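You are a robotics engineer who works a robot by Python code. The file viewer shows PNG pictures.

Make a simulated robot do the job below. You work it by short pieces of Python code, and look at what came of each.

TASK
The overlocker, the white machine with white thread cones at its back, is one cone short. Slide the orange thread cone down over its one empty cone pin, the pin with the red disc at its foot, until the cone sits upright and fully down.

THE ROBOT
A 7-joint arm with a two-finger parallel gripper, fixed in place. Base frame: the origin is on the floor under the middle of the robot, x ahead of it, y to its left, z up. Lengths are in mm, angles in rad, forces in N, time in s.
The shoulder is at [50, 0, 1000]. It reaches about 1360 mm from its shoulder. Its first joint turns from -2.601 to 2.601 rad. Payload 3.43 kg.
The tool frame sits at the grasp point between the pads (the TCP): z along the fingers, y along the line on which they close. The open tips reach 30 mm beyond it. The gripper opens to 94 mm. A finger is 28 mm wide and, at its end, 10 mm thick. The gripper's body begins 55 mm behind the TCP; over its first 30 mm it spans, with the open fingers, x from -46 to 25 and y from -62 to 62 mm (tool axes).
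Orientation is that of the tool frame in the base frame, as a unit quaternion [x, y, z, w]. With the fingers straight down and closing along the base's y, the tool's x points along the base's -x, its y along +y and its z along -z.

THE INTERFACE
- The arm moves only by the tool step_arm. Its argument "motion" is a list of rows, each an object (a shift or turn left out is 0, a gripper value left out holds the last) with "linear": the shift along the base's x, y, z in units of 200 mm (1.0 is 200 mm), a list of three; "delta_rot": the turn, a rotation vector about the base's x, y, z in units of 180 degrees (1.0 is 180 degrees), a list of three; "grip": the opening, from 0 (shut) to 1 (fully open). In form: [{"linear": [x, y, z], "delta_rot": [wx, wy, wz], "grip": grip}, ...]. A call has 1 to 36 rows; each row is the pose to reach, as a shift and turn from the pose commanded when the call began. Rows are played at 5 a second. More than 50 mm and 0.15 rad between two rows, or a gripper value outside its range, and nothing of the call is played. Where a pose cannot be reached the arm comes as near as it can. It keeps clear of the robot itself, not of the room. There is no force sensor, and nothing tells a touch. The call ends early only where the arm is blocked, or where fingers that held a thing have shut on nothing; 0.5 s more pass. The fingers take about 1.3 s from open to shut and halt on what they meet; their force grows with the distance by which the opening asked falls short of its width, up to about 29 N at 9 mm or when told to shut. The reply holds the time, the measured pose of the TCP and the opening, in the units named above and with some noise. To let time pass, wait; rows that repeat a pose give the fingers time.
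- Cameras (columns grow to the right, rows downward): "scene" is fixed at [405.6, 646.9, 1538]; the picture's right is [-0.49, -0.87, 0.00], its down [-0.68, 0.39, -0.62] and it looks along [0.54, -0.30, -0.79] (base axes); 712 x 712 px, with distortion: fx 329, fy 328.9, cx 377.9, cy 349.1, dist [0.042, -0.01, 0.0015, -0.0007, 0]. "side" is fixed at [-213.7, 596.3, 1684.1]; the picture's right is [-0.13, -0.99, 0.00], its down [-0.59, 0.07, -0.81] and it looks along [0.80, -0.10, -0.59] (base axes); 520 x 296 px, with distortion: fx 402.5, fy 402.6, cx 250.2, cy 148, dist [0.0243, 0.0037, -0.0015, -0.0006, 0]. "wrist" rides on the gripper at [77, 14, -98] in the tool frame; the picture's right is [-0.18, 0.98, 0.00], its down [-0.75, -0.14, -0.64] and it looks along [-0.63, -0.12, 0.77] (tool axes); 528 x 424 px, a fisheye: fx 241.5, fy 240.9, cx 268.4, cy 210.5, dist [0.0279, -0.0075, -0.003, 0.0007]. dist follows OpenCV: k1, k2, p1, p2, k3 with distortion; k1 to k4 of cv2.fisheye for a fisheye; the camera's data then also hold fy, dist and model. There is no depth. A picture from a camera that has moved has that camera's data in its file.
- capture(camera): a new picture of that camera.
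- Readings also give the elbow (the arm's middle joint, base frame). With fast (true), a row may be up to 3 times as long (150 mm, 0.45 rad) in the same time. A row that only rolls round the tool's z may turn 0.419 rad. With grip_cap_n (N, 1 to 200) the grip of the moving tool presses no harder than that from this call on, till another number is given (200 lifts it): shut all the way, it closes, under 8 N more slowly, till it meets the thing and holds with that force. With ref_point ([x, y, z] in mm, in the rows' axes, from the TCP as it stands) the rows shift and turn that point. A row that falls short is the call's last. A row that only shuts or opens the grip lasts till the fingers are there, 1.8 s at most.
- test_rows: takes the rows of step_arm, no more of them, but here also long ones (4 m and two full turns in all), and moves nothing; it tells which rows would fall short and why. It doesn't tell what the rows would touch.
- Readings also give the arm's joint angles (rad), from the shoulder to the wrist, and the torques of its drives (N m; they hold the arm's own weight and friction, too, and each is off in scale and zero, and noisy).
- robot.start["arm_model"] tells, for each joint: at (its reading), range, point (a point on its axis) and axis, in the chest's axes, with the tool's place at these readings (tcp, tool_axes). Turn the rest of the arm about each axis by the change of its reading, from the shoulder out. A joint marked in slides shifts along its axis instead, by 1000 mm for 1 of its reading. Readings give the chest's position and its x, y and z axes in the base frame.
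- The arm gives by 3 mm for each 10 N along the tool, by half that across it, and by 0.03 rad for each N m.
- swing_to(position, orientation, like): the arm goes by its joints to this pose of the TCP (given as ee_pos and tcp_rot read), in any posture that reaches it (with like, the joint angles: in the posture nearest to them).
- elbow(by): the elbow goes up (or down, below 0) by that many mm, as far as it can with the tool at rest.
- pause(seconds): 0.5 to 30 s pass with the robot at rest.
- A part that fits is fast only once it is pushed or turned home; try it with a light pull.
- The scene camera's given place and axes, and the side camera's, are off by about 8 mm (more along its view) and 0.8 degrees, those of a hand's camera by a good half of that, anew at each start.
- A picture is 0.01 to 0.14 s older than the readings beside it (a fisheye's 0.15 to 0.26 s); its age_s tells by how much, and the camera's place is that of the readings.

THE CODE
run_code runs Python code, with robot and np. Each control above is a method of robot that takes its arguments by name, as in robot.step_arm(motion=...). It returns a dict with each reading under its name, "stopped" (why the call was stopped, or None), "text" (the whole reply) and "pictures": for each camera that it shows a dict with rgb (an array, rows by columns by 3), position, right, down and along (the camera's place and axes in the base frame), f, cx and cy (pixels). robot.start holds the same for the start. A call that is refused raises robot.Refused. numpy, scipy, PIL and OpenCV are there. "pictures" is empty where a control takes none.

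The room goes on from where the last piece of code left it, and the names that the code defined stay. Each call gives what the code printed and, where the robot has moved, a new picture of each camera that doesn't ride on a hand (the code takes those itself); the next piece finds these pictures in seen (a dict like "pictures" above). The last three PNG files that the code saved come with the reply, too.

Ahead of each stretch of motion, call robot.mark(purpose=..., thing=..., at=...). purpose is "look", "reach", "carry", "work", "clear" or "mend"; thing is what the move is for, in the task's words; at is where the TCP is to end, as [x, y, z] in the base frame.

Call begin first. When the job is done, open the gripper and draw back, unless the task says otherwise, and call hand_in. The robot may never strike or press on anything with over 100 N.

Request:
begin()

```text
The code runs in /workdir/runs/start0.
time_s: 0.0
ee_pos: [978.5, 129.0, 1158.9]
tcp_rot: [0.0, 1.0, 0.0, 0.0]
width: 94.0
joint angles: [-0.138, 1.937, 0.225, 0.281, 0.0, -1.937, 0.138]
joint torques: [-1.19, 30.11, 14.9, 7.83, -0.18, 0.42, 0.49]
elbow: [887.3, 117.8, 1324.6]
chest position: [1.7, -0.1, 999.6]
chest axes: [[1.0, 0.0, 0.0], [0.0, 1.0, 0.0], [0.0, 0.0, 1.0]]
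at 0 s; pictures: scene, side
```

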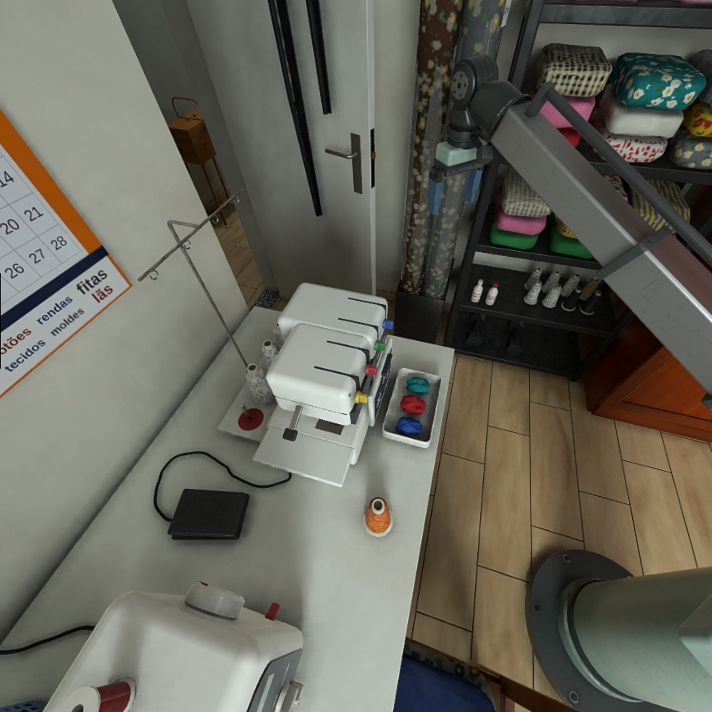

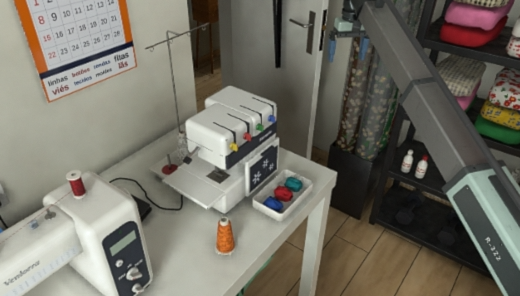

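```python
from PIL import Image
import cv2
S=robot.start
print(S.keys())
print(S['arm_model'])
for k,p in S['pictures'].items():
    print(k,{a:b for a,b in p.items() if a!='rgb'})
def crop(p,x0,y0,x1,y1,s,name):
    im=Image.fromarray(p['rgb'][y0:y1,x0:x1]).resize(((x1-x0)*s,(y1-y0)*s),Image.BICUBIC); im.save(name)
crop(S['pictures']['scene'],120,170,460,560,3,'a.png')
crop(S['pictures']['side'],130,10,330,270,4,'b.png')
w=robot.capture(camera='wrist')
print({a:b for a,b in w['pictures']['wrist'].items() if a!='rgb'})
crop(w['pictures']['wrist'],0,0,528,424,2,'c.png')
```

```text
dict_keys(['stopped', 'text', 'time_s', 'ee_pos', 'tcp_rot', 'width', 'joint angles', 'joint torques', 'elbow', 'chest position', 'chest axes', 'pictures', 'arm_model'])
{'at': [-0.13788, 1.93679, 0.22427, 0.28065, 0.0, -1.93679, 0.13788], 'range': [[-2.56563, 2.56563], [0.66323, 2.40855], [0.0, 0.33161], [0.0, 0.33161], [-2.86234, 2.86234], [-2.00713, 2.00713], [-3.00197, 3.00197]], 'point': [[50.0, 0.0, -130.0], [50.0, 0.0, 0.0], [608.9, 77.5, 216.3], [886.9, 116.1, 323.9], [886.9, 116.1, 323.9], [979.4, 128.9, 359.7], [979.4, 128.9, 294.7]], 'axis': [[0.0, 0.0, -1.0], [0.1374, -0.9905, 0.0], [0.9249, 0.1283, 0.3579], [0.9249, 0.1283, 0.3579], [0.9249, 0.1283, 0.3579], [0.1374, -0.9905, 0.0001], [0.0001, 0.0, -1.0]], 'slides': [False, False, True, True, False, False, False], 'tcp': [979.4, 128.9, 159.7], 'tool_axes': [[-1.0, 0.0, -0.0001], [0.0, 1.0, 0.0], [0.0001, 0.0, -1.0]]}
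scene {'position': array([ 405.6,  646.9, 1538. ]), 'right': array([-0.4912, -0.8711,  0.    ]), 'down': array([-0.6839,  0.3857, -0.6193]), 'along': array([ 0.5394, -0.3042, -0.7852]), 'f': 329.0, 'cx': 377.9, 'cy': 349.1, 'fy': 328.9, 'dist': array([ 0.042 , -0.01  ,  0.0015, -0.0007,  0.    ]), 'model': 'radial', 'age_s': 0.074}
wrist {'position': array([ 901.6,  142.7, 1257.2]), 'right': array([0.1842, 0.9829, 0.001 ]), 'down': array([ 0.7538, -0.1419,  0.6415]), 'along': array([ 0.6307, -0.1174, -0.7672]), 'f': 241.5, 'cx': 268.4, 'cy': 210.5, 'fy': 240.9, 'dist': array([ 0.0279, -0.0075, -0.003 ,  0.0007]), 'model': 'fisheye', 'age_s': 0.233}
side {'position': array([-213.7,  596.3, 1684.1]), 'right': array([-0.1257, -0.9921,  0.    ]), 'down': array([-0.5868,  0.0744, -0.8063]), 'along': array([ 0.7999, -0.1014, -0.5915]), 'f': 402.5, 'cx': 250.2, 'cy': 148.0, 'fy': 402.6, 'dist': array([ 0.0243,  0.0037, -0.0015, -0.0006,  0.    ]), 'model': 'radial', 'age_s': 0.113}
{'position': array([ 901.6,  142.7, 1257.2]), 'right': array([0.1842, 0.9829, 0.001 ]), 'down': array([ 0.7538, -0.1419,  0.6415]), 'along': array([ 0.6307, -0.1174, -0.7672]), 'f': 241.5, 'cx': 268.4, 'cy': 210.5, 'fy': 240.9, 'dist': array([ 0.0279, -0.0075, -0.003 ,  0.0007]), 'model': 'fisheye', 'age_s': 0.233}
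at 0 s; pictures: a.png, b.png, c.png
```

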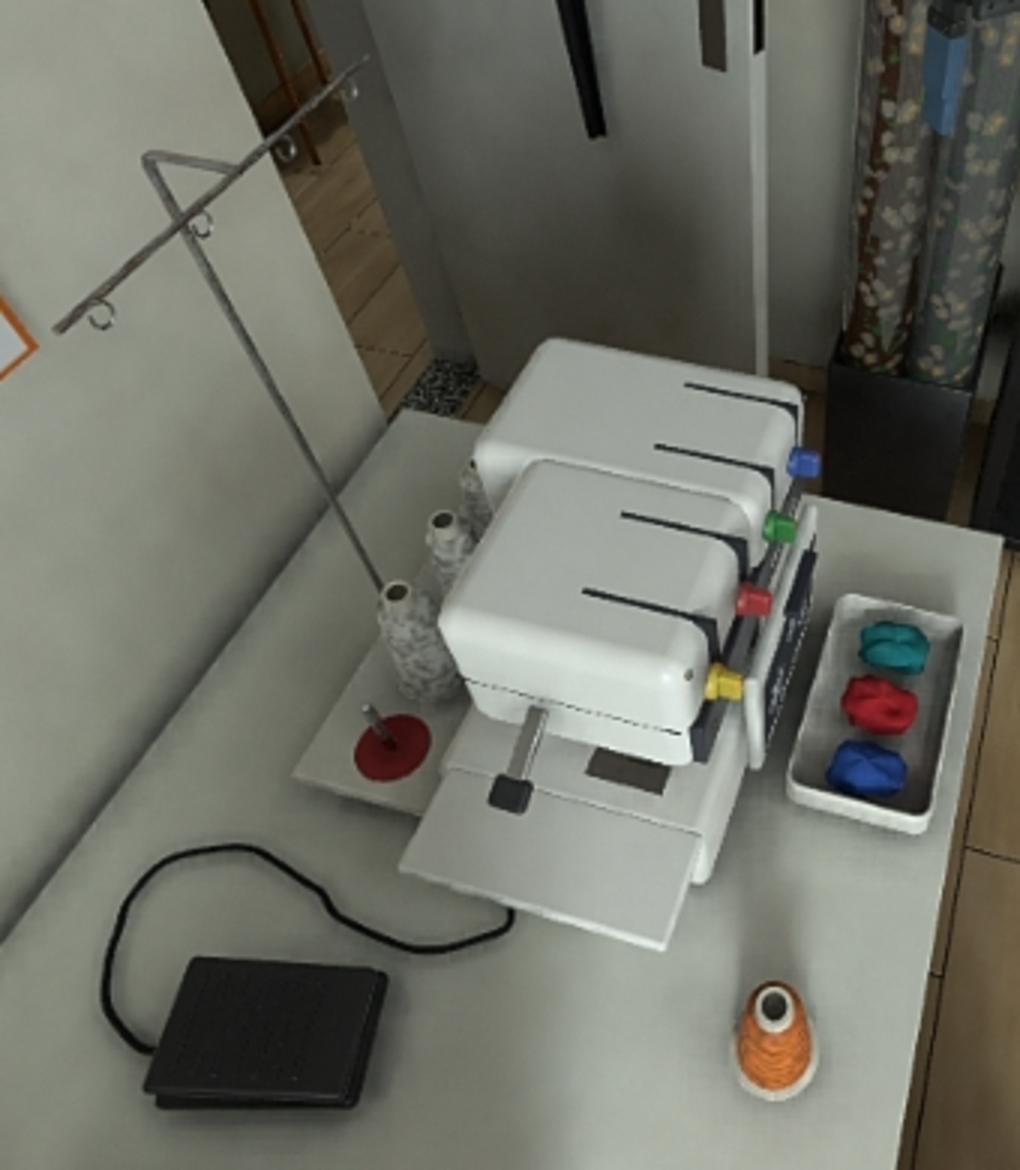

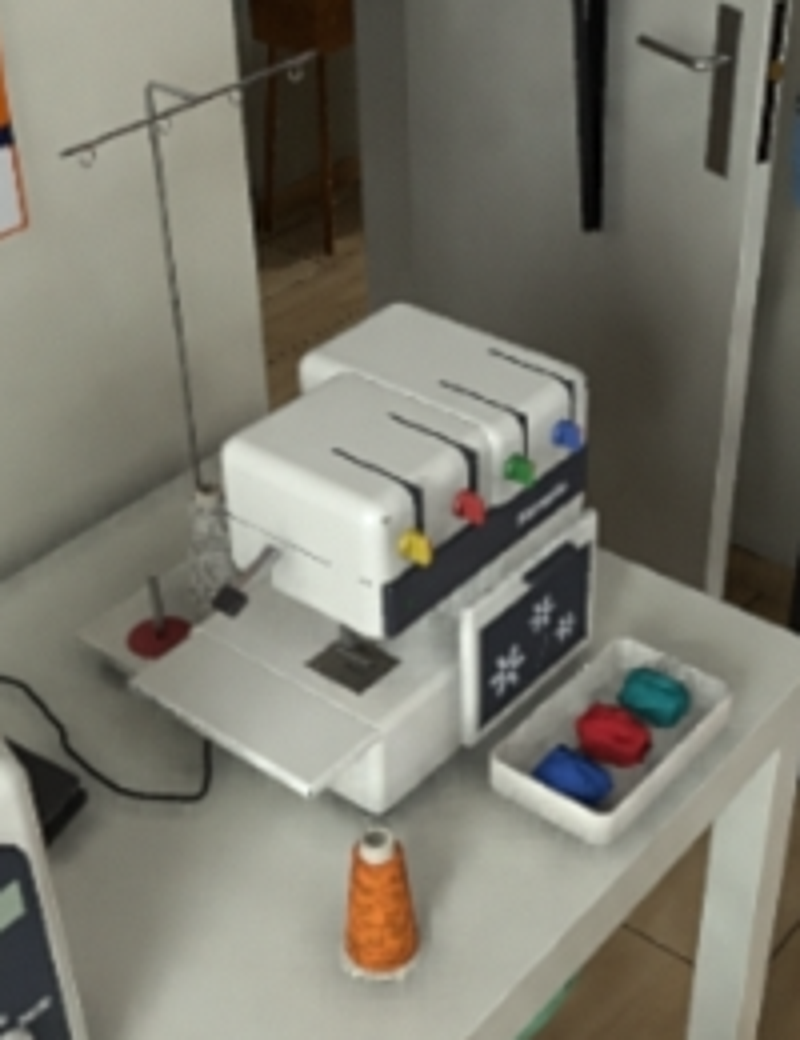

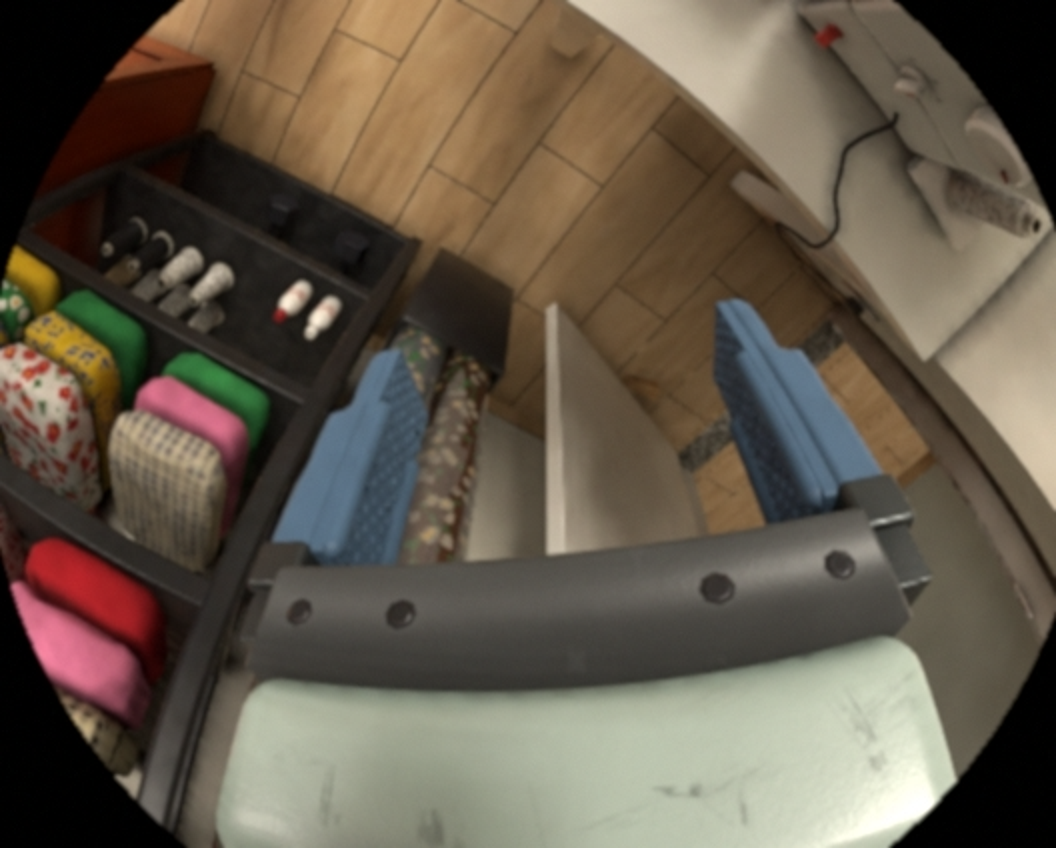

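```python
def ray(p,u,v):
    K=np.array([[p['f'],0,p['cx']],[0,p['fy'],p['cy']],[0,0,1.]])
    pt=np.array([[[u,v]]],float)
    if p['model']=='fisheye': n=cv2.fisheye.undistortPoints(pt,K,np.array(p['dist'],float))[0,0]
    else: n=cv2.undistortPoints(pt,K,np.array(p['dist'],float))[0,0]
    d=n[0]*p['right']+n[1]*p['down']+p['along']
    return np.array(p['position'],float), d/np.linalg.norm(d)
def proj(p,X):
    X=np.atleast_2d(np.array(X,float))-p['position']
    C=np.stack([X@p['right'],X@p['down'],X@p['along']],1)
    K=np.array([[p['f'],0,p['cx']],[0,p['fy'],p['cy']],[0,0,1.]])
    if p['model']=='fisheye':
        r=np.hypot(C[:,0],C[:,1]); th=np.arctan2(r,C[:,2]); k=p['dist']
        td=th*(1+k[0]*th**2+k[1]*th**4+k[2]*th**6+k[3]*th**8)
        return np.stack([p['cx']+p['f']*td*C[:,0]/r,p['cy']+p['fy']*td*C[:,1]/r],1)
    return cv2.projectPoints(C.reshape(-1,1,3),np.zeros(3),np.zeros(3),K,np.array(p['dist'],float))[0][:,0]
def tri(*rs):
    A=np.zeros((3,3));b=np.zeros(3)
    for o,d in rs:
        M=np.eye(3)-np.outer(d,d);A+=M;b+=M@o
    X=np.linalg.solve(A,b)
    return X,[round(float(np.linalg.norm(np.cross(X-o,d))),1) for o,d in rs]
def atz(r,z):
    o,d=r; return o+d*(z-o[2])/d[2]
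def avg(cam,n=8):
    ps=[robot.capture(camera=cam)['pictures'][cam] for _ in range(n)]
    p=dict(ps[-1]); p['rgb']=np.mean([q['rgb'].astype(float) for q in ps],0).round().astype(np.uint8)
    for k in('position','right','down','along'): p[k]=np.mean([q[k] for q in ps],0)
    return p
from PIL import ImageDraw
def zoom(p,cx,cy,h,s,pts=None,grid=10):
    x0,y0=int(cx-h),int(cy-h)
    im=Image.fromarray(p['rgb']).crop((x0,y0,x0+2*h,y0+2*h)).resize((2*h*s,2*h*s),Image.BICUBIC)
    d=ImageDraw.Draw(im)
    for x in range(x0,x0+2*h):
        if x%grid==0: X=(x-x0+.5)*s; d.line([X,0,X,8],fill='yellow'); d.text((X+2,8),str(x),fill='yellow')
    for y in range(y0,y0+2*h):
        if y%grid==0: Y=(y-y0+.5)*s; d.line([0,Y,8,Y],fill='yellow'); d.text((10,Y-4),str(y),fill='yellow')
    if pts is not None:
        for u,v in pts:
            X=(u-x0+.5)*s;Y=(v-y0+.5)*s; d.ellipse([X-1,Y-1,X+1,Y+1],fill='cyan')
    return im
def hcat(ims,name):
    W=sum(i.width for i in ims);H=max(i.height for i in ims);o=Image.new('RGB',(W,H));x=0
    for i in ims:o.paste(i,(x,0));x+=i.width
    o.save(name)
sc0=avg('scene');sd0=avg('side');w0=avg('wrist',4)
hcat([zoom(sc0,378,517,30,12),zoom(sd0,225,236,30,12)],'a.png')
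hcat([zoom(sc0,250,410,30,12),zoom(sd0,172,160,30,12)],'b.png')
hcat([zoom(sc0,190,235,60,6),zoom(sd0,178,40,40,9)],'c.png')
print(robot.capture(camera='side')['time_s'])
```

```text
Traceback (most recent call last):
  File "code2", line 52, in <module>
    print(robot.capture(camera='side')['time_s'])
          ~~~~~~~~~~~~~~~~~~~~~~~~~~~~^^^^^^^^^^
KeyError: 'time_s'
at 0 s; pictures: a.png, b.png, c.png
```

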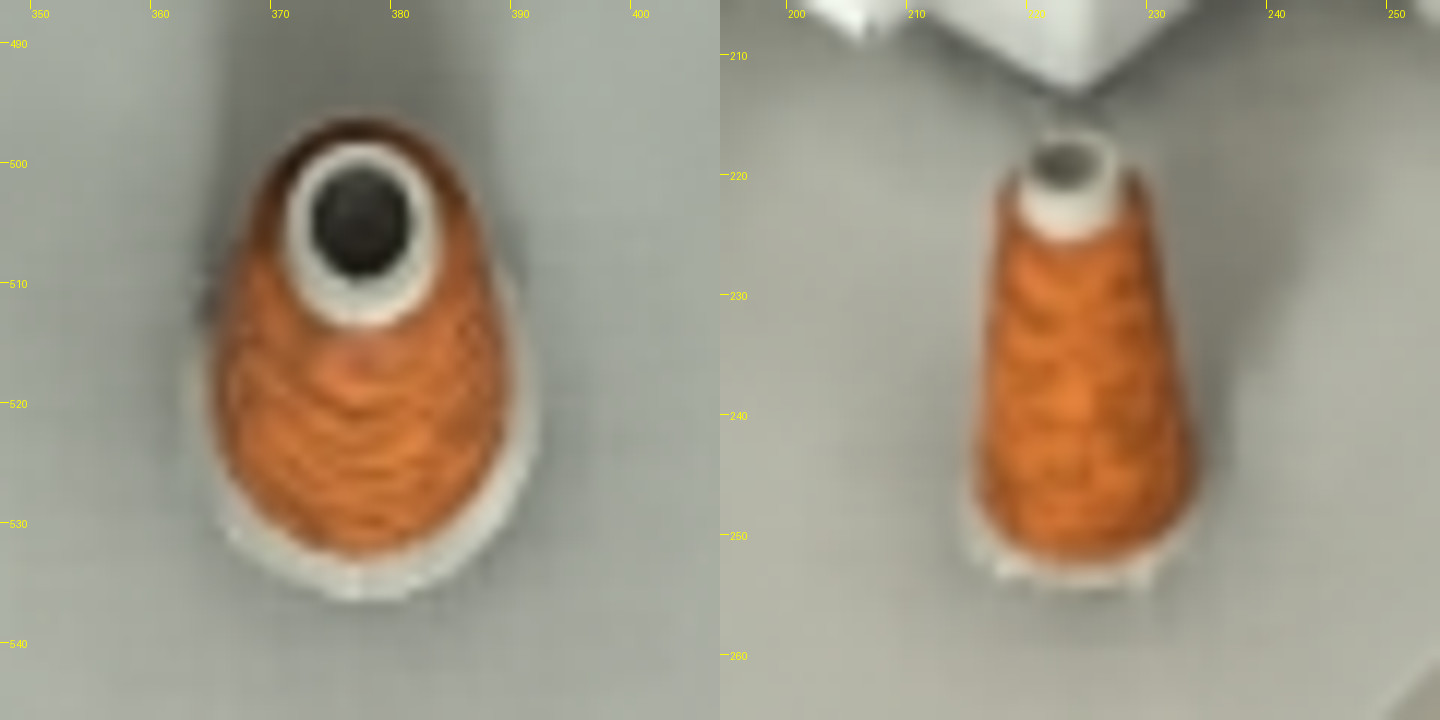

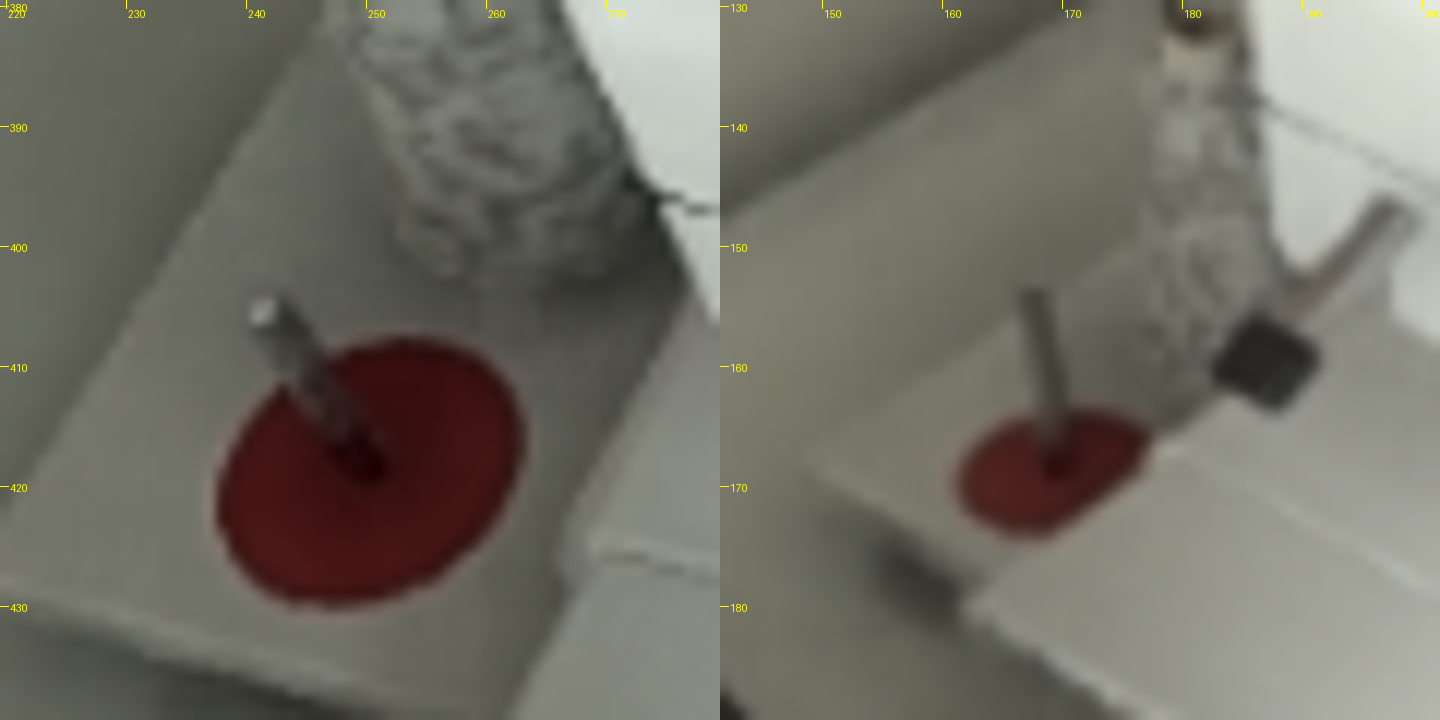

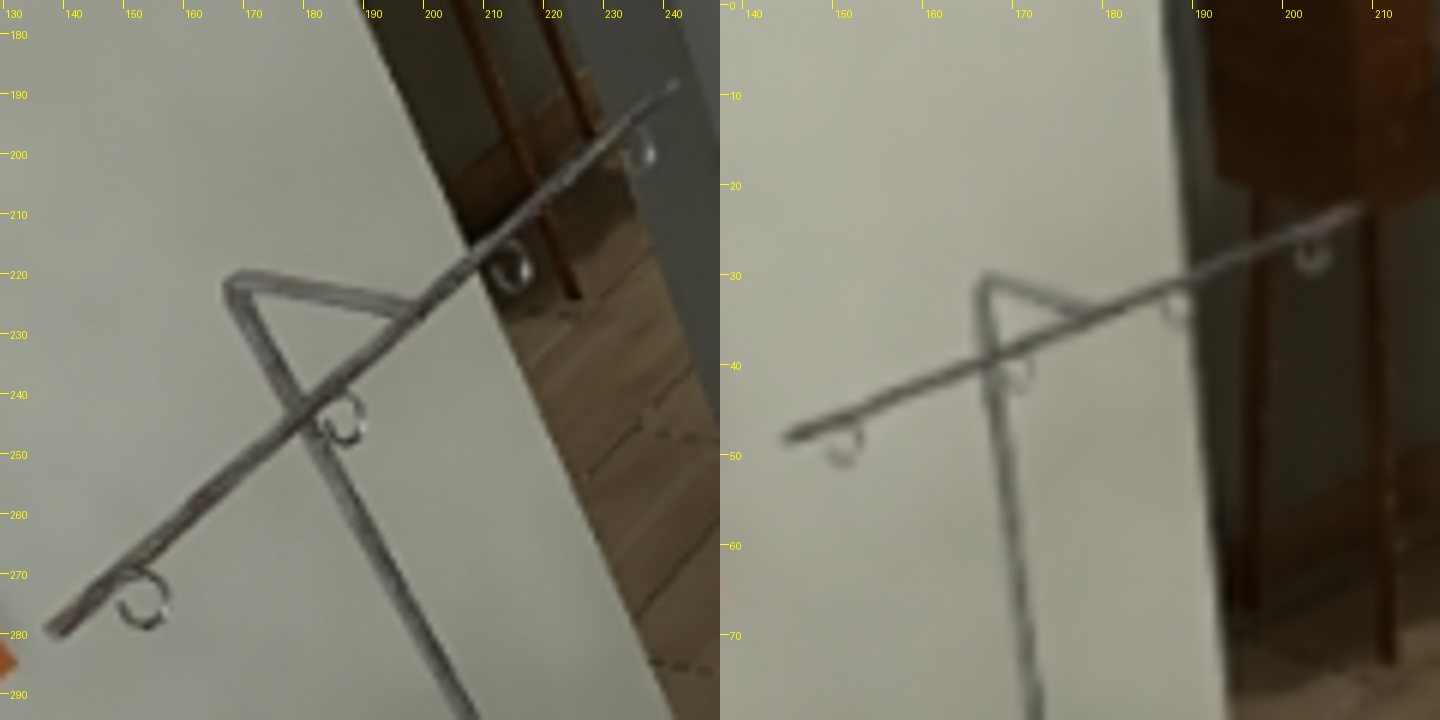

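```python
F={'cone_top':((377.5,504.8),(223.3,219.2)),
'cone_base':((377.7,521),(224.8,247.3)),
'pin_top':((241.8,405.8),(167.6,153.8)),
'pin_base':((250.3,418.5),(169.6,168.7)),
'bar_near':((138.3,279.8),(144.7,48.2)),
'bar_far':((242,188),(208.5,22.7)),
'mast_top':((168.5,221.7),(167,30.7)),
'bar_mid':((199,226.3),(179,34.8)),
'ring1':((153.3,274.2),(151.2,48.5)),
'ring3':((214,218.7),(188,33.3)),
'white1':((252,367.3),(181.2,131.5)),
'plate_corner':((217.5,428.3),(148.7,168.3)),
'ext_c1':((253,459),(162,180.5)),
'ext_c2':((341.5,485.5),(207,208)),
'yellow':((362,398),(234,146.5)),
'red':((372,370.5),(247.5,136.5)),
'green':((380.5,346),(260,127)),
'blue':((388.5,324.5),(272,118.5)),
'lever':((290,434),(187,159.5)),
'table_c':((454.3,348.7),(338,172)),
}
P={}
for k,(a,b) in F.items():
    X,e=tri(ray(sc0,*a),ray(sd0,*b));P[k]=X;print(k,X.round(1),e)
tcp=np.array(S['ee_pos'])
pts=[tcp+[dx,dy,dz] for dx in(-14,14) for dy in(-47,47,-57,57) for dz in (-30,)]
hcat([zoom(sc0,460,170,60,6,proj(sc0,pts)),zoom(sd0,350,40,40,9,proj(sd0,pts))],'a.png')
hcat([zoom(sc0,480,120,110,4)],'b.png')
```

```text
cone_top [535.3 573.7 903.5] [0.8, 0.8]
cone_base [531.2 574.9 796.1] [1.7, 1.7]
pin_top [856.7 731.9 894.1] [0.7, 0.7]
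pin_base [858.6 732.6 830.2] [0.3, 0.3]
bar_near [ 841.3  746.8 1260.4] [0.3, 0.3]
bar_far [1013.2  569.3 1262.5] [0.4, 0.4]
mast_top [ 961.6  692.7 1261.9] [0.7, 0.7]
bar_mid [ 934.5  657.2 1258.4] [0.3, 0.3]
ring1 [ 857.1  731.9 1252.4] [0.2, 0.2]
ring3 [ 952.6  632.3 1254.8] [0.2, 0.2]
white1 [902.8 682.1 946.5] [0.6, 0.6]
plate_corner [872.9 803.3 827.7] [1.0, 1.0]
ext_c1 [733.1 744.7 887.3] [0.7, 0.7]
ext_c2 [601.9 614.8 884.5] [0.5, 0.5]
yellow [ 667.3  529.8 1041.4] [1.0, 1.0]
red [ 708.3  487.8 1042.5] [0.9, 0.9]
green [ 749.7  446.4 1043.8] [0.9, 0.9]
blue [ 790.7  404.2 1043.8] [1.0, 1.0]
lever [692.6 660.9 990.3] [0.9, 0.9]
table_c [812.3 162.3 792.3] [2.6, 2.6]
at 0 s; pictures: a.png, b.png
```

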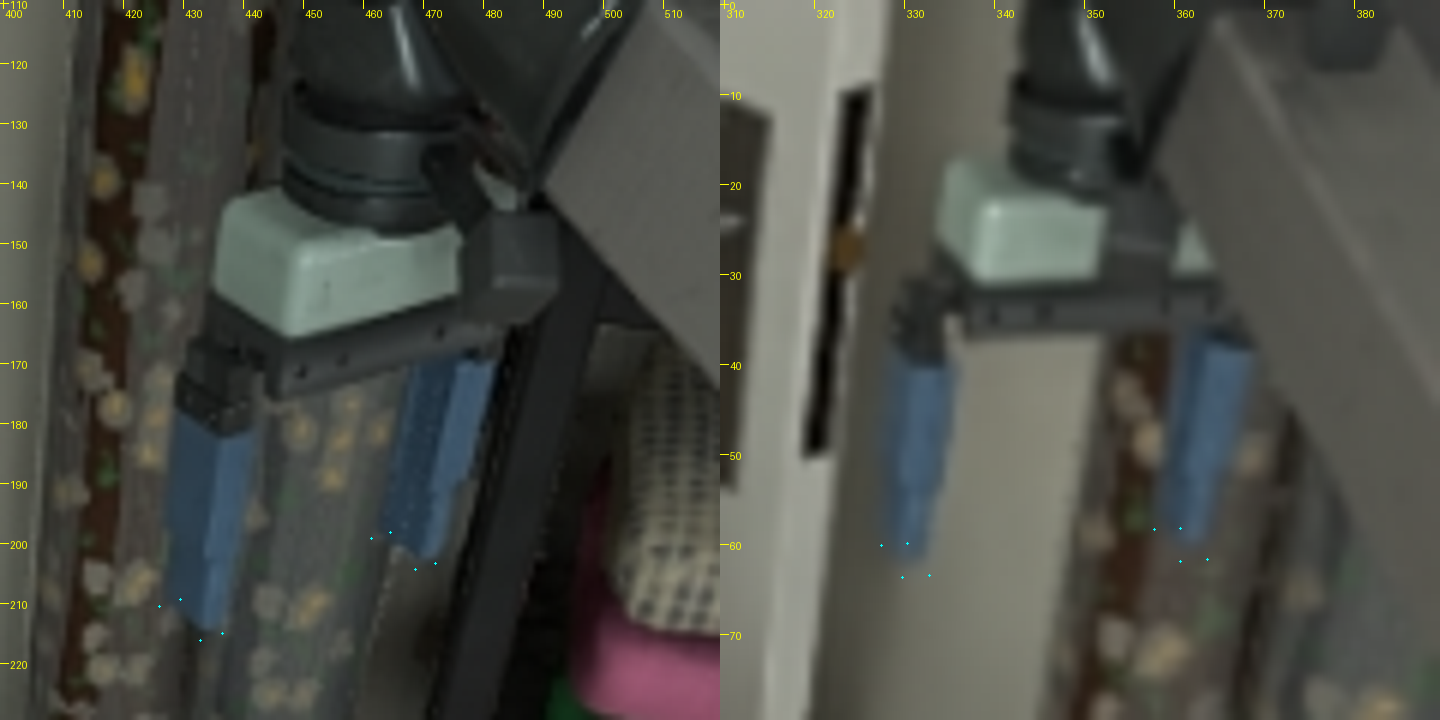

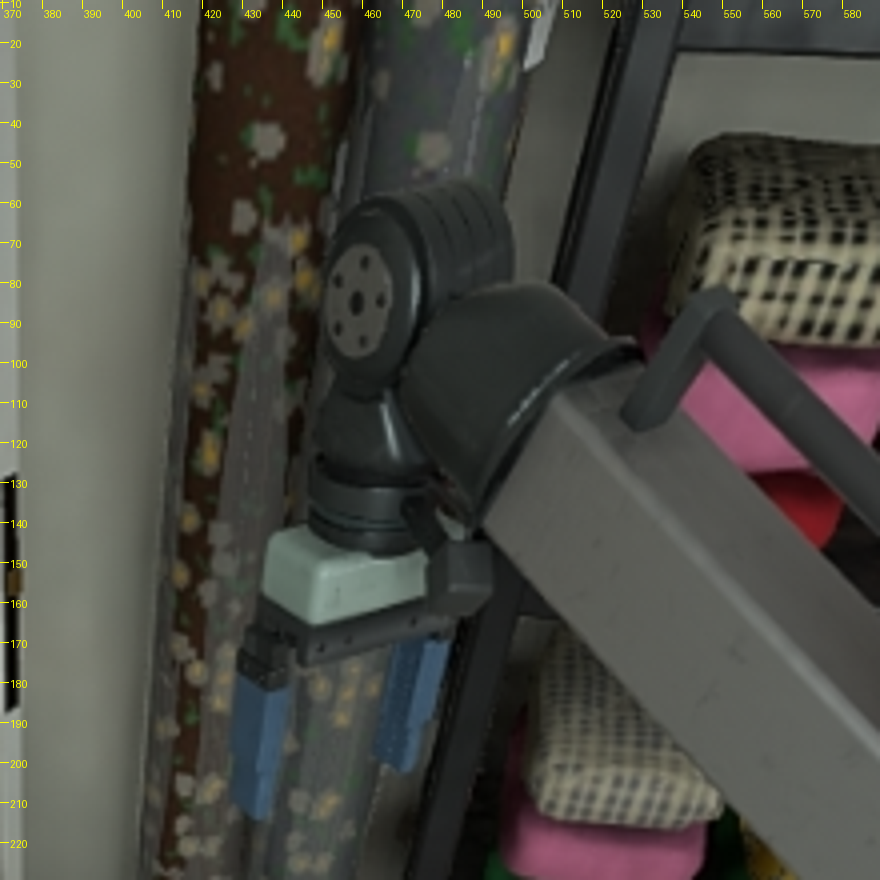

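```python
hcat([zoom(sc0,315,385,85,5),zoom(sd0,220,150,60,7)],'a.png')
hcat([zoom(sc0,580,240,190,2,grid=50),zoom(sd0,420,140,150,3,grid=50)],'b.png')
hcat([zoom(sc0,170,570,170,2,grid=50),zoom(sd0,90,210,90,4,grid=20)],'c.png')
```

```text
at 0 s; pictures: a.png, b.png, c.png
```

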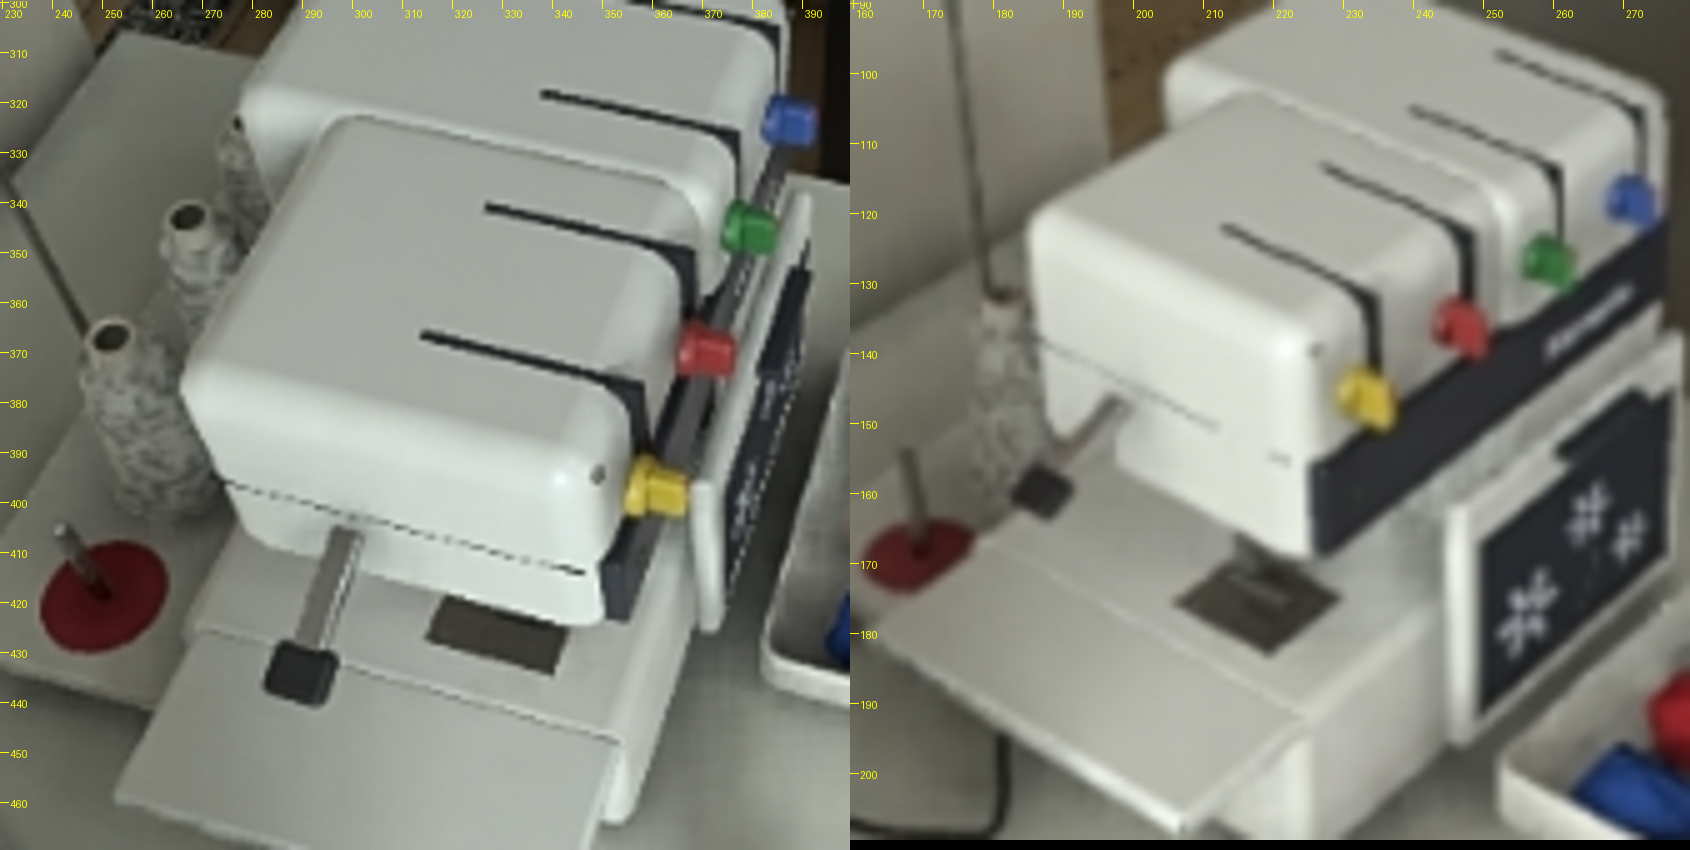

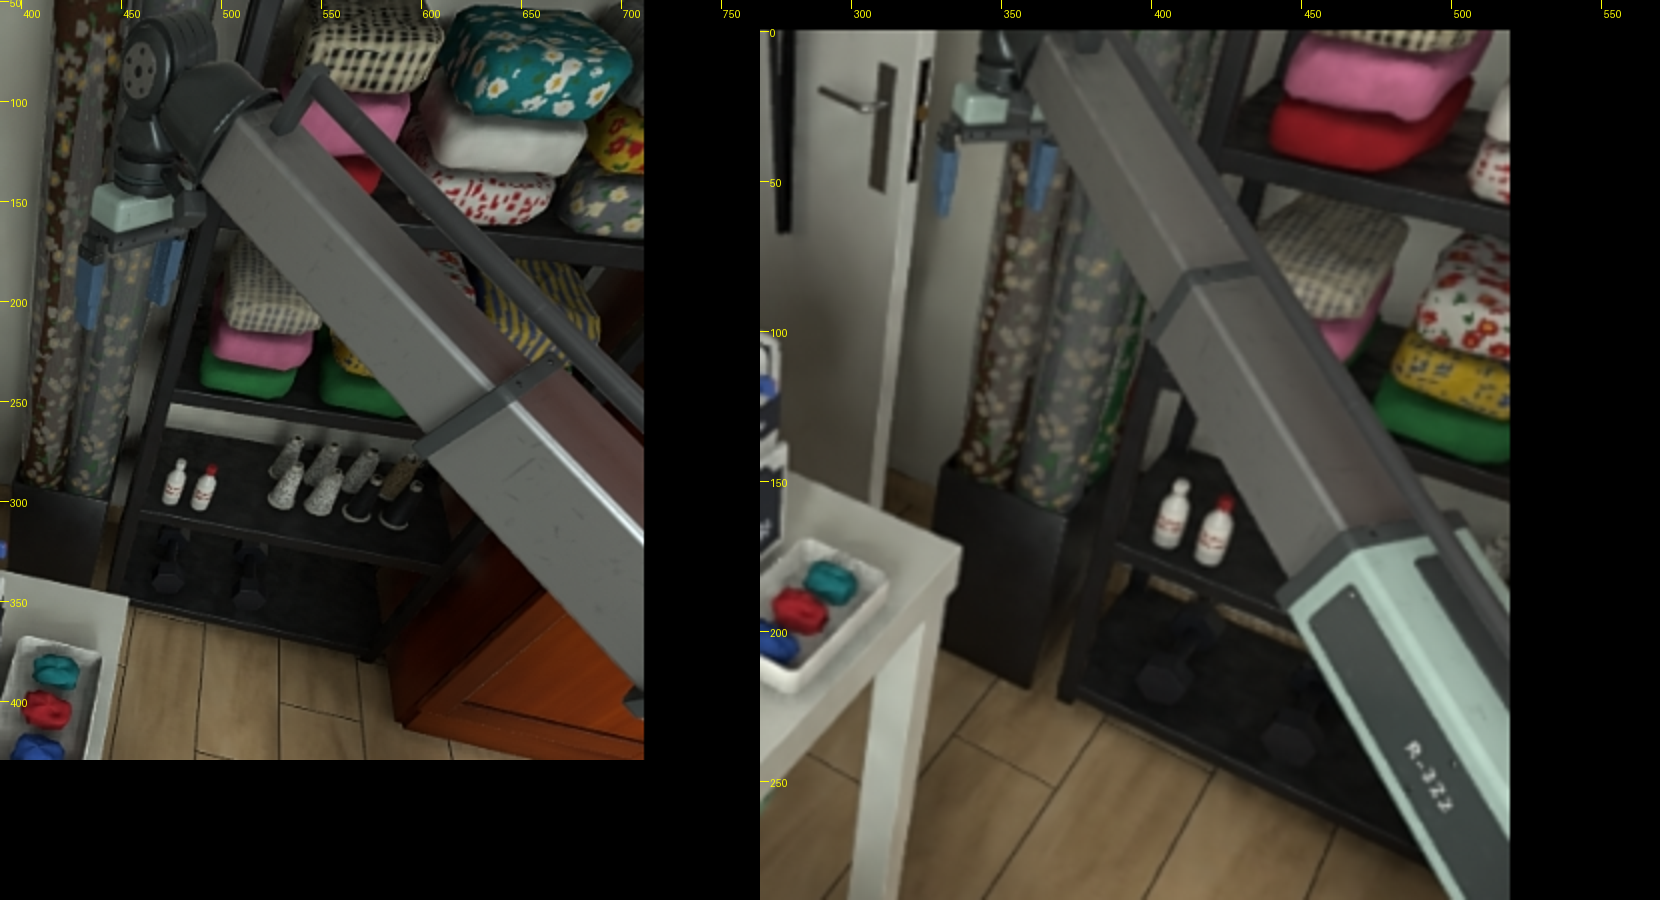

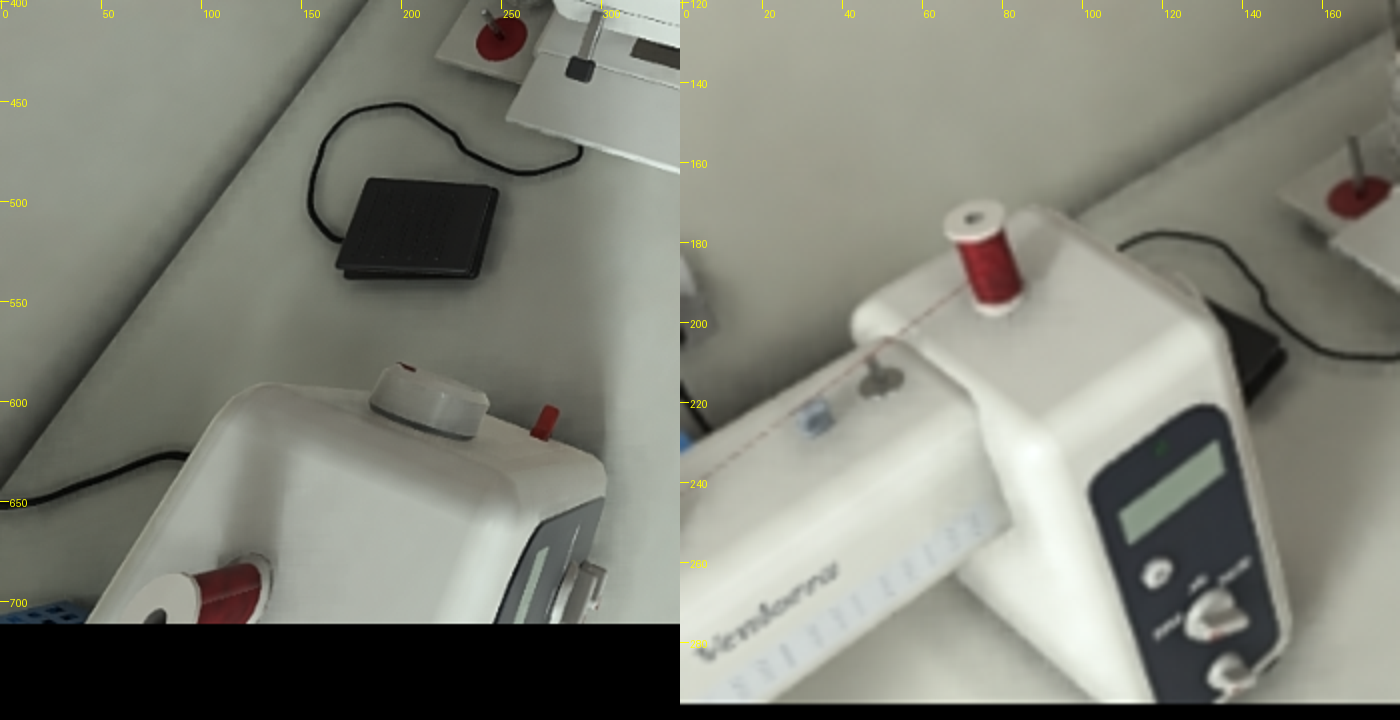

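```python
F2={'slot1_back':((313.8,366.5),(213,122)),'slot1_front':((358,376),(235,132)),'slot2_back':((326.7,341),(227,113)),
'head_bl':((268,374),(187,121)),'head_fl':((346,393),(224,137)),'screw':((349,394.5),(226,139.5)),
'head_lowfl':((350,423),(225,169)),'lever_root':((299.5,406),(198,147)),'ext_b':((268,425.5),(178,166.5)),'ext_f':((353,447.5),(225,192)),
'base_fl':((353,464),(224,213.5)),'body_bl':((279,319),(206,99)),
'spool':((77.5,707),(72.7,173.7)),'m2_br':((128,595),(88,172)),'m2_fr':((250,642),(134,202)),
'boom_c':((642,246),(412,81)),'boom_l':((600,275),(399,101)),'boom_r':((667,231),(435,79)),
'tray1':((383,436),(253,202)),'tray2':((429,447),(281,220)),'white2':((267,343),(0,0))}
A=P['yellow']-P['blue'];A[2]=0;A/=np.linalg.norm(A);B=np.array([A[1],-A[0],0]);O=np.array([858,732,0.]);Z=np.array([0,0,1.])
print(A,B)
def mf(X): X=np.array(X)-O; return np.array([X@A,X@B,X@Z]).T
for k,(a,b) in F2.items():
    if k=='white2': P[k]=atz(ray(sc0,*a),946.5);continue
    X,e=tri(ray(sc0,*a),ray(sd0,*b));P[k]=X;print(k,X.round(1),e)
P['wall1']=atz(ray(sc0,100,515),792);P['wall2']=atz(ray(sc0,175,412),792)
P['pedal1']=atz(ray(sc0,248,493),820);P['pedal2']=atz(ray(sc0,167,534),820)
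P['wheel']=atz(ray(sc0,215,587),1030)
P['sh']=np.array([50,0,1000.])
for k in P: print(k,mf(P[k]).round(0))
ax=np.array([0.9249,0.1283,0.3579]);l=np.array([-0.1374,0.9905,0]);up=np.cross(ax,l)
for k in('boom_c','boom_l','boom_r'):
    d=P[k]-P['sh'];print(k,d@ax,d@l,d@up)
```

```text
[-0.70084549  0.71331312  0.        ] [0.71331312 0.70084549 0.        ]
slot1_back [ 745.1  580.9 1074.8] [1.1, 1.1]
slot1_front [ 692.   523.6 1071.8] [0.5, 0.5]
slot2_back [ 785.6  538.5 1076.2] [1.4, 1.4]
head_bl [ 776.7  654.  1064.2] [1.0, 1.0]
head_fl [ 672.5  555.4 1071.4] [0.9, 0.9]
screw [ 672.5  550.5 1062.8] [1.1, 1.1]
head_lowfl [672.7 556.4 961.3] [0.5, 0.5]
lever_root [ 726.8  627.8 1005.9] [0.5, 0.5]
ext_b [781.6 696.8 897.6] [0.7, 0.7]
ext_f [655.5 561.9 889.1] [2.1, 2.1]
base_fl [655.2 567.9 802.5] [1.8, 1.8]
body_bl [ 887.   595.3 1070. ] [1.1, 1.1]
spool [ 477.3  883.1 1141.2] [0.9, 0.9]
m2_br [ 558.3  878.8 1077.2] [2.8, 2.8]
m2_fr [ 453.6  770.3 1068.6] [3.0, 3.0]
boom_c [ 579.6  117.8 1254.3] [0.5, 0.5]
boom_l [ 602.7  123.9 1189. ] [0.5, 0.5]
boom_r [ 583.    59.7 1255.5] [1.2, 1.2]
tray1 [672.3 479.3 821.9] [4.2, 4.2]
tray2 [602.7 401.4 807.5] [0.5, 0.5]
cone_top [ 113. -341.  903.]
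cone_base [ 117. -343.  796.]
pin_top [  1.  -1. 894.]
pin_base [  0.   1. 830.]
bar_near [  22.   -2. 1260.]
bar_far [-225.   -3. 1262.]
mast_top [-101.   46. 1262.]
bar_mid [-107.    2. 1258.]
ring1 [ 1.000e+00 -1.000e+00  1.252e+03]
ring3 [-137.   -2. 1255.]
white1 [-67.  -3. 947.]
plate_corner [ 40.  61. 828.]
ext_c1 [ 97. -80. 887.]
ext_c2 [  96. -265.  884.]
yellow [ -11. -278. 1041.]
red [ -69. -278. 1043.]
green [-128. -277. 1044.]
blue [-187. -278. 1044.]
lever [  65. -168.  990.]
table_c [-374. -432.  792.]
slot1_back [ -29. -186. 1075.]
slot1_front [ -32. -264. 1072.]
slot2_back [ -87. -187. 1076.]
head_bl [ 1.000e+00 -1.130e+02  1.064e+03]
head_fl [   4. -256. 1071.]
screw [ 1.000e+00 -2.600e+02  1.063e+03]
head_lowfl [   5. -255.  961.]
lever_root [  18. -167. 1006.]
ext_b [ 28. -79. 898.]
ext_f [  21. -264.  889.]
base_fl [  25. -260.  802.]
body_bl [-118.  -75. 1070.]
spool [ 375. -166. 1141.]
m2_br [ 315. -111. 1077.]
m2_fr [ 311. -262. 1069.]
boom_c [-243. -629. 1254.]
boom_l [-255. -608. 1189.]
boom_r [-287. -667. 1256.]
tray1 [ -50. -310.  822.]
tray2 [ -57. -414.  807.]
white2 [-138.   -2.  946.]
wall1 [256. 202. 792.]
wall2 [ 20. 208. 792.]
pedal1 [146. -74. 820.]
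pedal2 [250.  34. 820.]
wheel [ 285. -182. 1030.]
sh [   44. -1089.  1000.]
boom_c 595.9647360218873 43.9377816921459 43.88246728989838
boom_l 594.7558476248448 46.808268723200925 -25.600215819329176
boom_r 592.124453581104 -14.090197486159266 46.71300293333944
at 0 s; pictures: none, as the robot has not moved
```

```python
from scipy.spatial.transform import Rotation as Ro
from scipy.special import comb
AZB=np.degrees(np.arctan2(B[1],B[0]))
def bf(m): m=np.array(m,float); return O+m[0]*A+m[1]*B+m[2]*Z
def Rt(az,pit):
    az,pit=np.radians([az,pit]);f=np.array([np.cos(az),np.sin(az),0]);y=np.array([-f[1],f[0],0])
    z=f*np.cos(pit)-Z*np.sin(pit);return np.stack([np.cross(y,z),y,z],1)
def bez(C,t):
    C=np.array(C,float);n=len(C)-1
    return sum(comb(n,i)*((1-t)**(n-i)*t**i)[:,None]*C[i] for i in range(n+1))
def timed(C,n,ramp=.3):
    t=np.linspace(0,1,800);Q=bez(C,t)
    ds=np.sqrt((np.diff(Q[:,:3],axis=0)**2).sum(1)+(np.radians(np.diff(Q[:,3:5],axis=0))**2).sum(1)*200**2)
    s=np.r_[0,np.cumsum(ds)];s/=s[-1]
    v=np.minimum(1,np.minimum(t,1-t)/ramp);v=np.sin(v*np.pi/2);u=np.cumsum(v);u/=u[-1]
    return bez(C,np.interp(np.interp(np.arange(1,n+1)/n,t,u),s,t))
cur={'p':np.array(S['ee_pos'],float),'R':Ro.from_quat(S['tcp_rot']).as_matrix()}
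def mkrows(poses,grip=None):
    rows=[]
    for i,(p,R) in enumerate(poses):
        r={'linear':((p-cur['p'])/200).tolist(),'delta_rot':(Ro.from_matrix(R@cur['R'].T).as_rotvec()/np.pi).tolist()}
        if grip is not None: r['grip']=float(grip[i] if np.ndim(grip) else grip)
        rows.append(r)
    return rows
def toposes(Q): return [(q[:3].copy(),Rt(q[3],q[4])) for q in Q]
def go(poses,grip=None,**kw):
    r=robot.step_arm(motion=mkrows(poses,grip),**kw)
    cur['p'],cur['R']=poses[-1][0].copy(),poses[-1][1].copy()
    print(r['text']);print('stopped',r['stopped'],'err',(np.array(r['ee_pos'])-cur['p']).round(1),np.degrees(Ro.from_matrix(Ro.from_quat(r['tcp_rot']).as_matrix()@cur['R'].T).as_rotvec()).round(2))
    return r
OB={'head':([-130,-270,955],[18,-103,1080]),'body':([-240,-280,790],[-110,-68,1080]),'knobs':([-200,-292,1028],[2,-260,1056]),
'base':([-240,-272,790],[28,-72,892]),'cover':([-240,-292,800],[-45,-260,960]),'ext':([20,-268,878],[99,-76,892]),'lever':([10,-182,978],[80,-154,1012]),
'white':([-240,-30,830],[-39,30,948]),'bar':([-230,-6,1242],[25,6,1266]),'mast':([-107,40,830],[-95,52,1266]),
'wall':([-400,200,0],[900,300,2400]),'table':([-380,-436,750],[900,200,792]),'m2':([300,-310,790],[720,-85,1088]),'wheel':([275,-225,970],[310,-140,1070]),
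'spool':([355,-186,1080],[395,-146,1145]),'pedal':([125,-95,790],[265,50,835]),'tray':([-225,-420,790],[-45,-305,845]),'plate':([-250,-75,815],[42,63,830]),'pin':([-5,-5,830],[5,5,896]),
'cone':([95,-362,790],[135,-322,906])}
def boxpts(lo,hi,st=8):
    g=np.stack(np.meshgrid(*[np.linspace(l,h,max(2,int((h-l)/st)+1)) for l,h in zip(lo,hi)],indexing='ij'),-1).reshape(-1,3)
    return g[(np.isclose(g,lo)|np.isclose(g,hi)).any(1)]
sph=np.random.default_rng(0).normal(size=(500,3));sph/=np.linalg.norm(sph,axis=1)[:,None]
def parts(p,R,w=94,hold=None):
    T={'fing':np.r_[boxpts([-14,w/2,-55],[14,w/2+15,30]),boxpts([-14,-w/2-15,-55],[14,-w/2,30])],'gbody':boxpts([-46,-62,-115],[30,62,-55]),
       'cam':boxpts([55,-8,-128],[102,36,-85]),'neck':boxpts([-38,-38,-200],[38,38,-115])}
    out={k:p+v@R.T for k,v in T.items()}
    W=p-200*R[:,2];d=W-P['sh'];L=np.linalg.norm(d);d/=L;l=np.cross(Z,d);l/=np.linalg.norm(l);u=np.cross(d,l)
    out['wrist']=np.r_[W+55*sph,W-75*d+52*sph]
    out['boom']=P['sh']+boxpts([200,-46,-46],[L-100,46,46],12)@np.stack([d,l,u])
    if hold is not None:
        an=np.linspace(0,2*np.pi,24);out['held']=np.concatenate([p+np.c_[r*np.cos(an),r*np.sin(an),0*an+h-hold] for h,r in[(0,0),(0,10),(0,20),(0,30),(15,26),(30,25),(45,24),(60,22),(80,20),(100,18),(115,12)]])
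    return out,L
def clear(poses,w=94,hold=None,skip=(),thr=45):
    best={};Ls=[]
    for i,(p,R) in enumerate(poses):
        pa,L=parts(p,R,w,hold);Ls.append(L)
        for k,v in pa.items():
            m=mf(v)
            for o,(lo,hi) in OB.items():
                if o in skip: continue
                d=np.linalg.norm(np.maximum(0,np.maximum(lo-m,m-hi)),axis=1).min()
                if d<best.get((k,o),(thr,))[0]: best[(k,o)]=(round(d),i)
    print('boom length',round(min(Ls)),round(max(Ls)),sorted(best.items(),key=lambda x:x[1]))
def steps(poses):
    q=[(cur['p'],cur['R'])]+poses
    print('max step',max(np.linalg.norm(a[0]-b[0]) for a,b in zip(q,q[1:])).round(1),max(Ro.from_matrix(a[1]@b[1].T).magnitude() for a,b in zip(q,q[1:])))
AZ=20;PIT=25
fw=np.array([np.cos(np.radians(AZ)),np.sin(np.radians(AZ)),0])
cone=np.array([534,574,790.]);G=cone+[0,0,75]
pre=G-55*fw+[0,0,65]
C=[[*cur['p'],0,90],[*bf([-300,-420,1150]),6,72],[*bf([60,-420,1090]),16,40],[*(pre-35*fw+[0,0,70]),AZ,PIT],[*pre,AZ,PIT]]
Q=timed(C,24);ps1=toposes(Q);steps(ps1);clear(ps1)
print(np.c_[mf(Q[:,:3]),Q[:,3:]].round(0))
print(robot.test_rows(motion=mkrows(ps1))['text'])
print('grasp');clear([(G,Rt(AZ,PIT))])
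for yaw in(70,80,90):
    print(yaw);clear([(bf([0,0,z]),Rt(AZB-yaw,PIT)) for z in(905,950,1000)],w=80)
print(robot.test_rows(motion=mkrows([ps1[-1],(G,Rt(AZ,PIT)),(bf([140,-168,1060]),Rt(AZ-10,PIT)),(bf([0,0,1000]),Rt(AZB-85,PIT)),(bf([0,0,905]),Rt(AZB-85,PIT))]))['text'])
```

```text
max step 39.6 0.07024862181712752
boom length 549 999 [(('fing', 'cone'), (30, 23))]
[[-5.100e+02 -3.380e+02  1.159e+03  0.000e+00  9.000e+01]
 [-4.980e+02 -3.430e+02  1.158e+03  0.000e+00  8.900e+01]
 [-4.790e+02 -3.490e+02  1.157e+03  1.000e+00  8.700e+01]
 [-4.520e+02 -3.570e+02  1.155e+03  2.000e+00  8.500e+01]
 [-4.200e+02 -3.660e+02  1.152e+03  3.000e+00  8.200e+01]
 [-3.850e+02 -3.740e+02  1.148e+03  4.000e+00  7.900e+01]
 [-3.470e+02 -3.810e+02  1.144e+03  5.000e+00  7.600e+01]
 [-3.080e+02 -3.880e+02  1.138e+03  6.000e+00  7.200e+01]
 [-2.690e+02 -3.940e+02  1.132e+03  7.000e+00  6.900e+01]
 [-2.310e+02 -3.990e+02  1.125e+03  8.000e+00  6.500e+01]
 [-1.920e+02 -4.030e+02  1.118e+03  9.000e+00  6.100e+01]
 [-1.540e+02 -4.070e+02  1.109e+03  1.000e+01  5.800e+01]
 [-1.160e+02 -4.100e+02  1.100e+03  1.100e+01  5.400e+01]
 [-7.800e+01 -4.120e+02  1.089e+03  1.300e+01  5.000e+01]
 [-4.100e+01 -4.140e+02  1.078e+03  1.400e+01  4.700e+01]
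 [-4.000e+00 -4.150e+02  1.064e+03  1.500e+01  4.300e+01]
 [ 3.200e+01 -4.160e+02  1.049e+03  1.600e+01  3.900e+01]
 [ 6.600e+01 -4.150e+02  1.031e+03  1.700e+01  3.500e+01]
 [ 9.600e+01 -4.130e+02  1.011e+03  1.800e+01  3.200e+01]
 [ 1.200e+02 -4.100e+02  9.890e+02  1.900e+01  2.900e+01]
 [ 1.340e+02 -4.050e+02  9.660e+02  2.000e+01  2.600e+01]
 [ 1.380e+02 -3.980e+02  9.460e+02  2.000e+01  2.500e+01]
 [ 1.380e+02 -3.940e+02  9.340e+02  2.000e+01  2.500e+01]
 [ 1.370e+02 -3.920e+02  9.300e+02  2.000e+01  2.500e+01]]
every row is in reach
grasp
boom length 603 603 [(('gbody', 'cone'), (14, 0)), (('cam', 'table'), (16, 0)), (('fing', 'cone'), (20, 0))]
70
boom length 1035 1039 [(('fing', 'white'), (0, 0)), (('gbody', 'ext'), (9, 0)), (('gbody', 'base'), (13, 0)), (('cam', 'pedal'), (13, 0)), (('fing', 'base'), (15, 0)), (('fing', 'ext'), (19, 0)), (('neck', 'ext'), (27, 0)), (('boom', 'lever'), (29, 1)), (('gbody', 'head'), (29, 2)), (('cam', 'ext'), (30, 1)), (('wrist', 'lever'), (32, 0)), (('fing', 'pin'), (34, 0)), (('fing', 'head'), (36, 2)), (('boom', 'cone'), (40, 0))]
80
boom length 1066 1070 [(('fing', 'white'), (4, 0)), (('gbody', 'ext'), (10, 0)), (('cam', 'pedal'), (13, 0)), (('fing', 'base'), (16, 0)), (('fing', 'ext'), (20, 0)), (('gbody', 'base'), (25, 0)), (('boom', 'lever'), (33, 1)), (('fing', 'pin'), (34, 0)), (('neck', 'ext'), (35, 0)), (('gbody', 'head'), (36, 0)), (('boom', 'cone'), (40, 0)), (('fing', 'head'), (43, 1))]
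90
boom length 1098 1101 [(('fing', 'white'), (12, 1)), (('cam', 'pedal'), (14, 0)), (('fing', 'base'), (17, 0)), (('gbody', 'ext'), (17, 0)), (('fing', 'ext'), (22, 0)), (('boom', 'lever'), (32, 1)), (('fing', 'pin'), (35, 0)), (('gbody', 'base'), (37, 0)), (('boom', 'cone'), (41, 0)), (('gbody', 'head'), (43, 2))]
every row is in reach
at 0 s; pictures: scene, side
```

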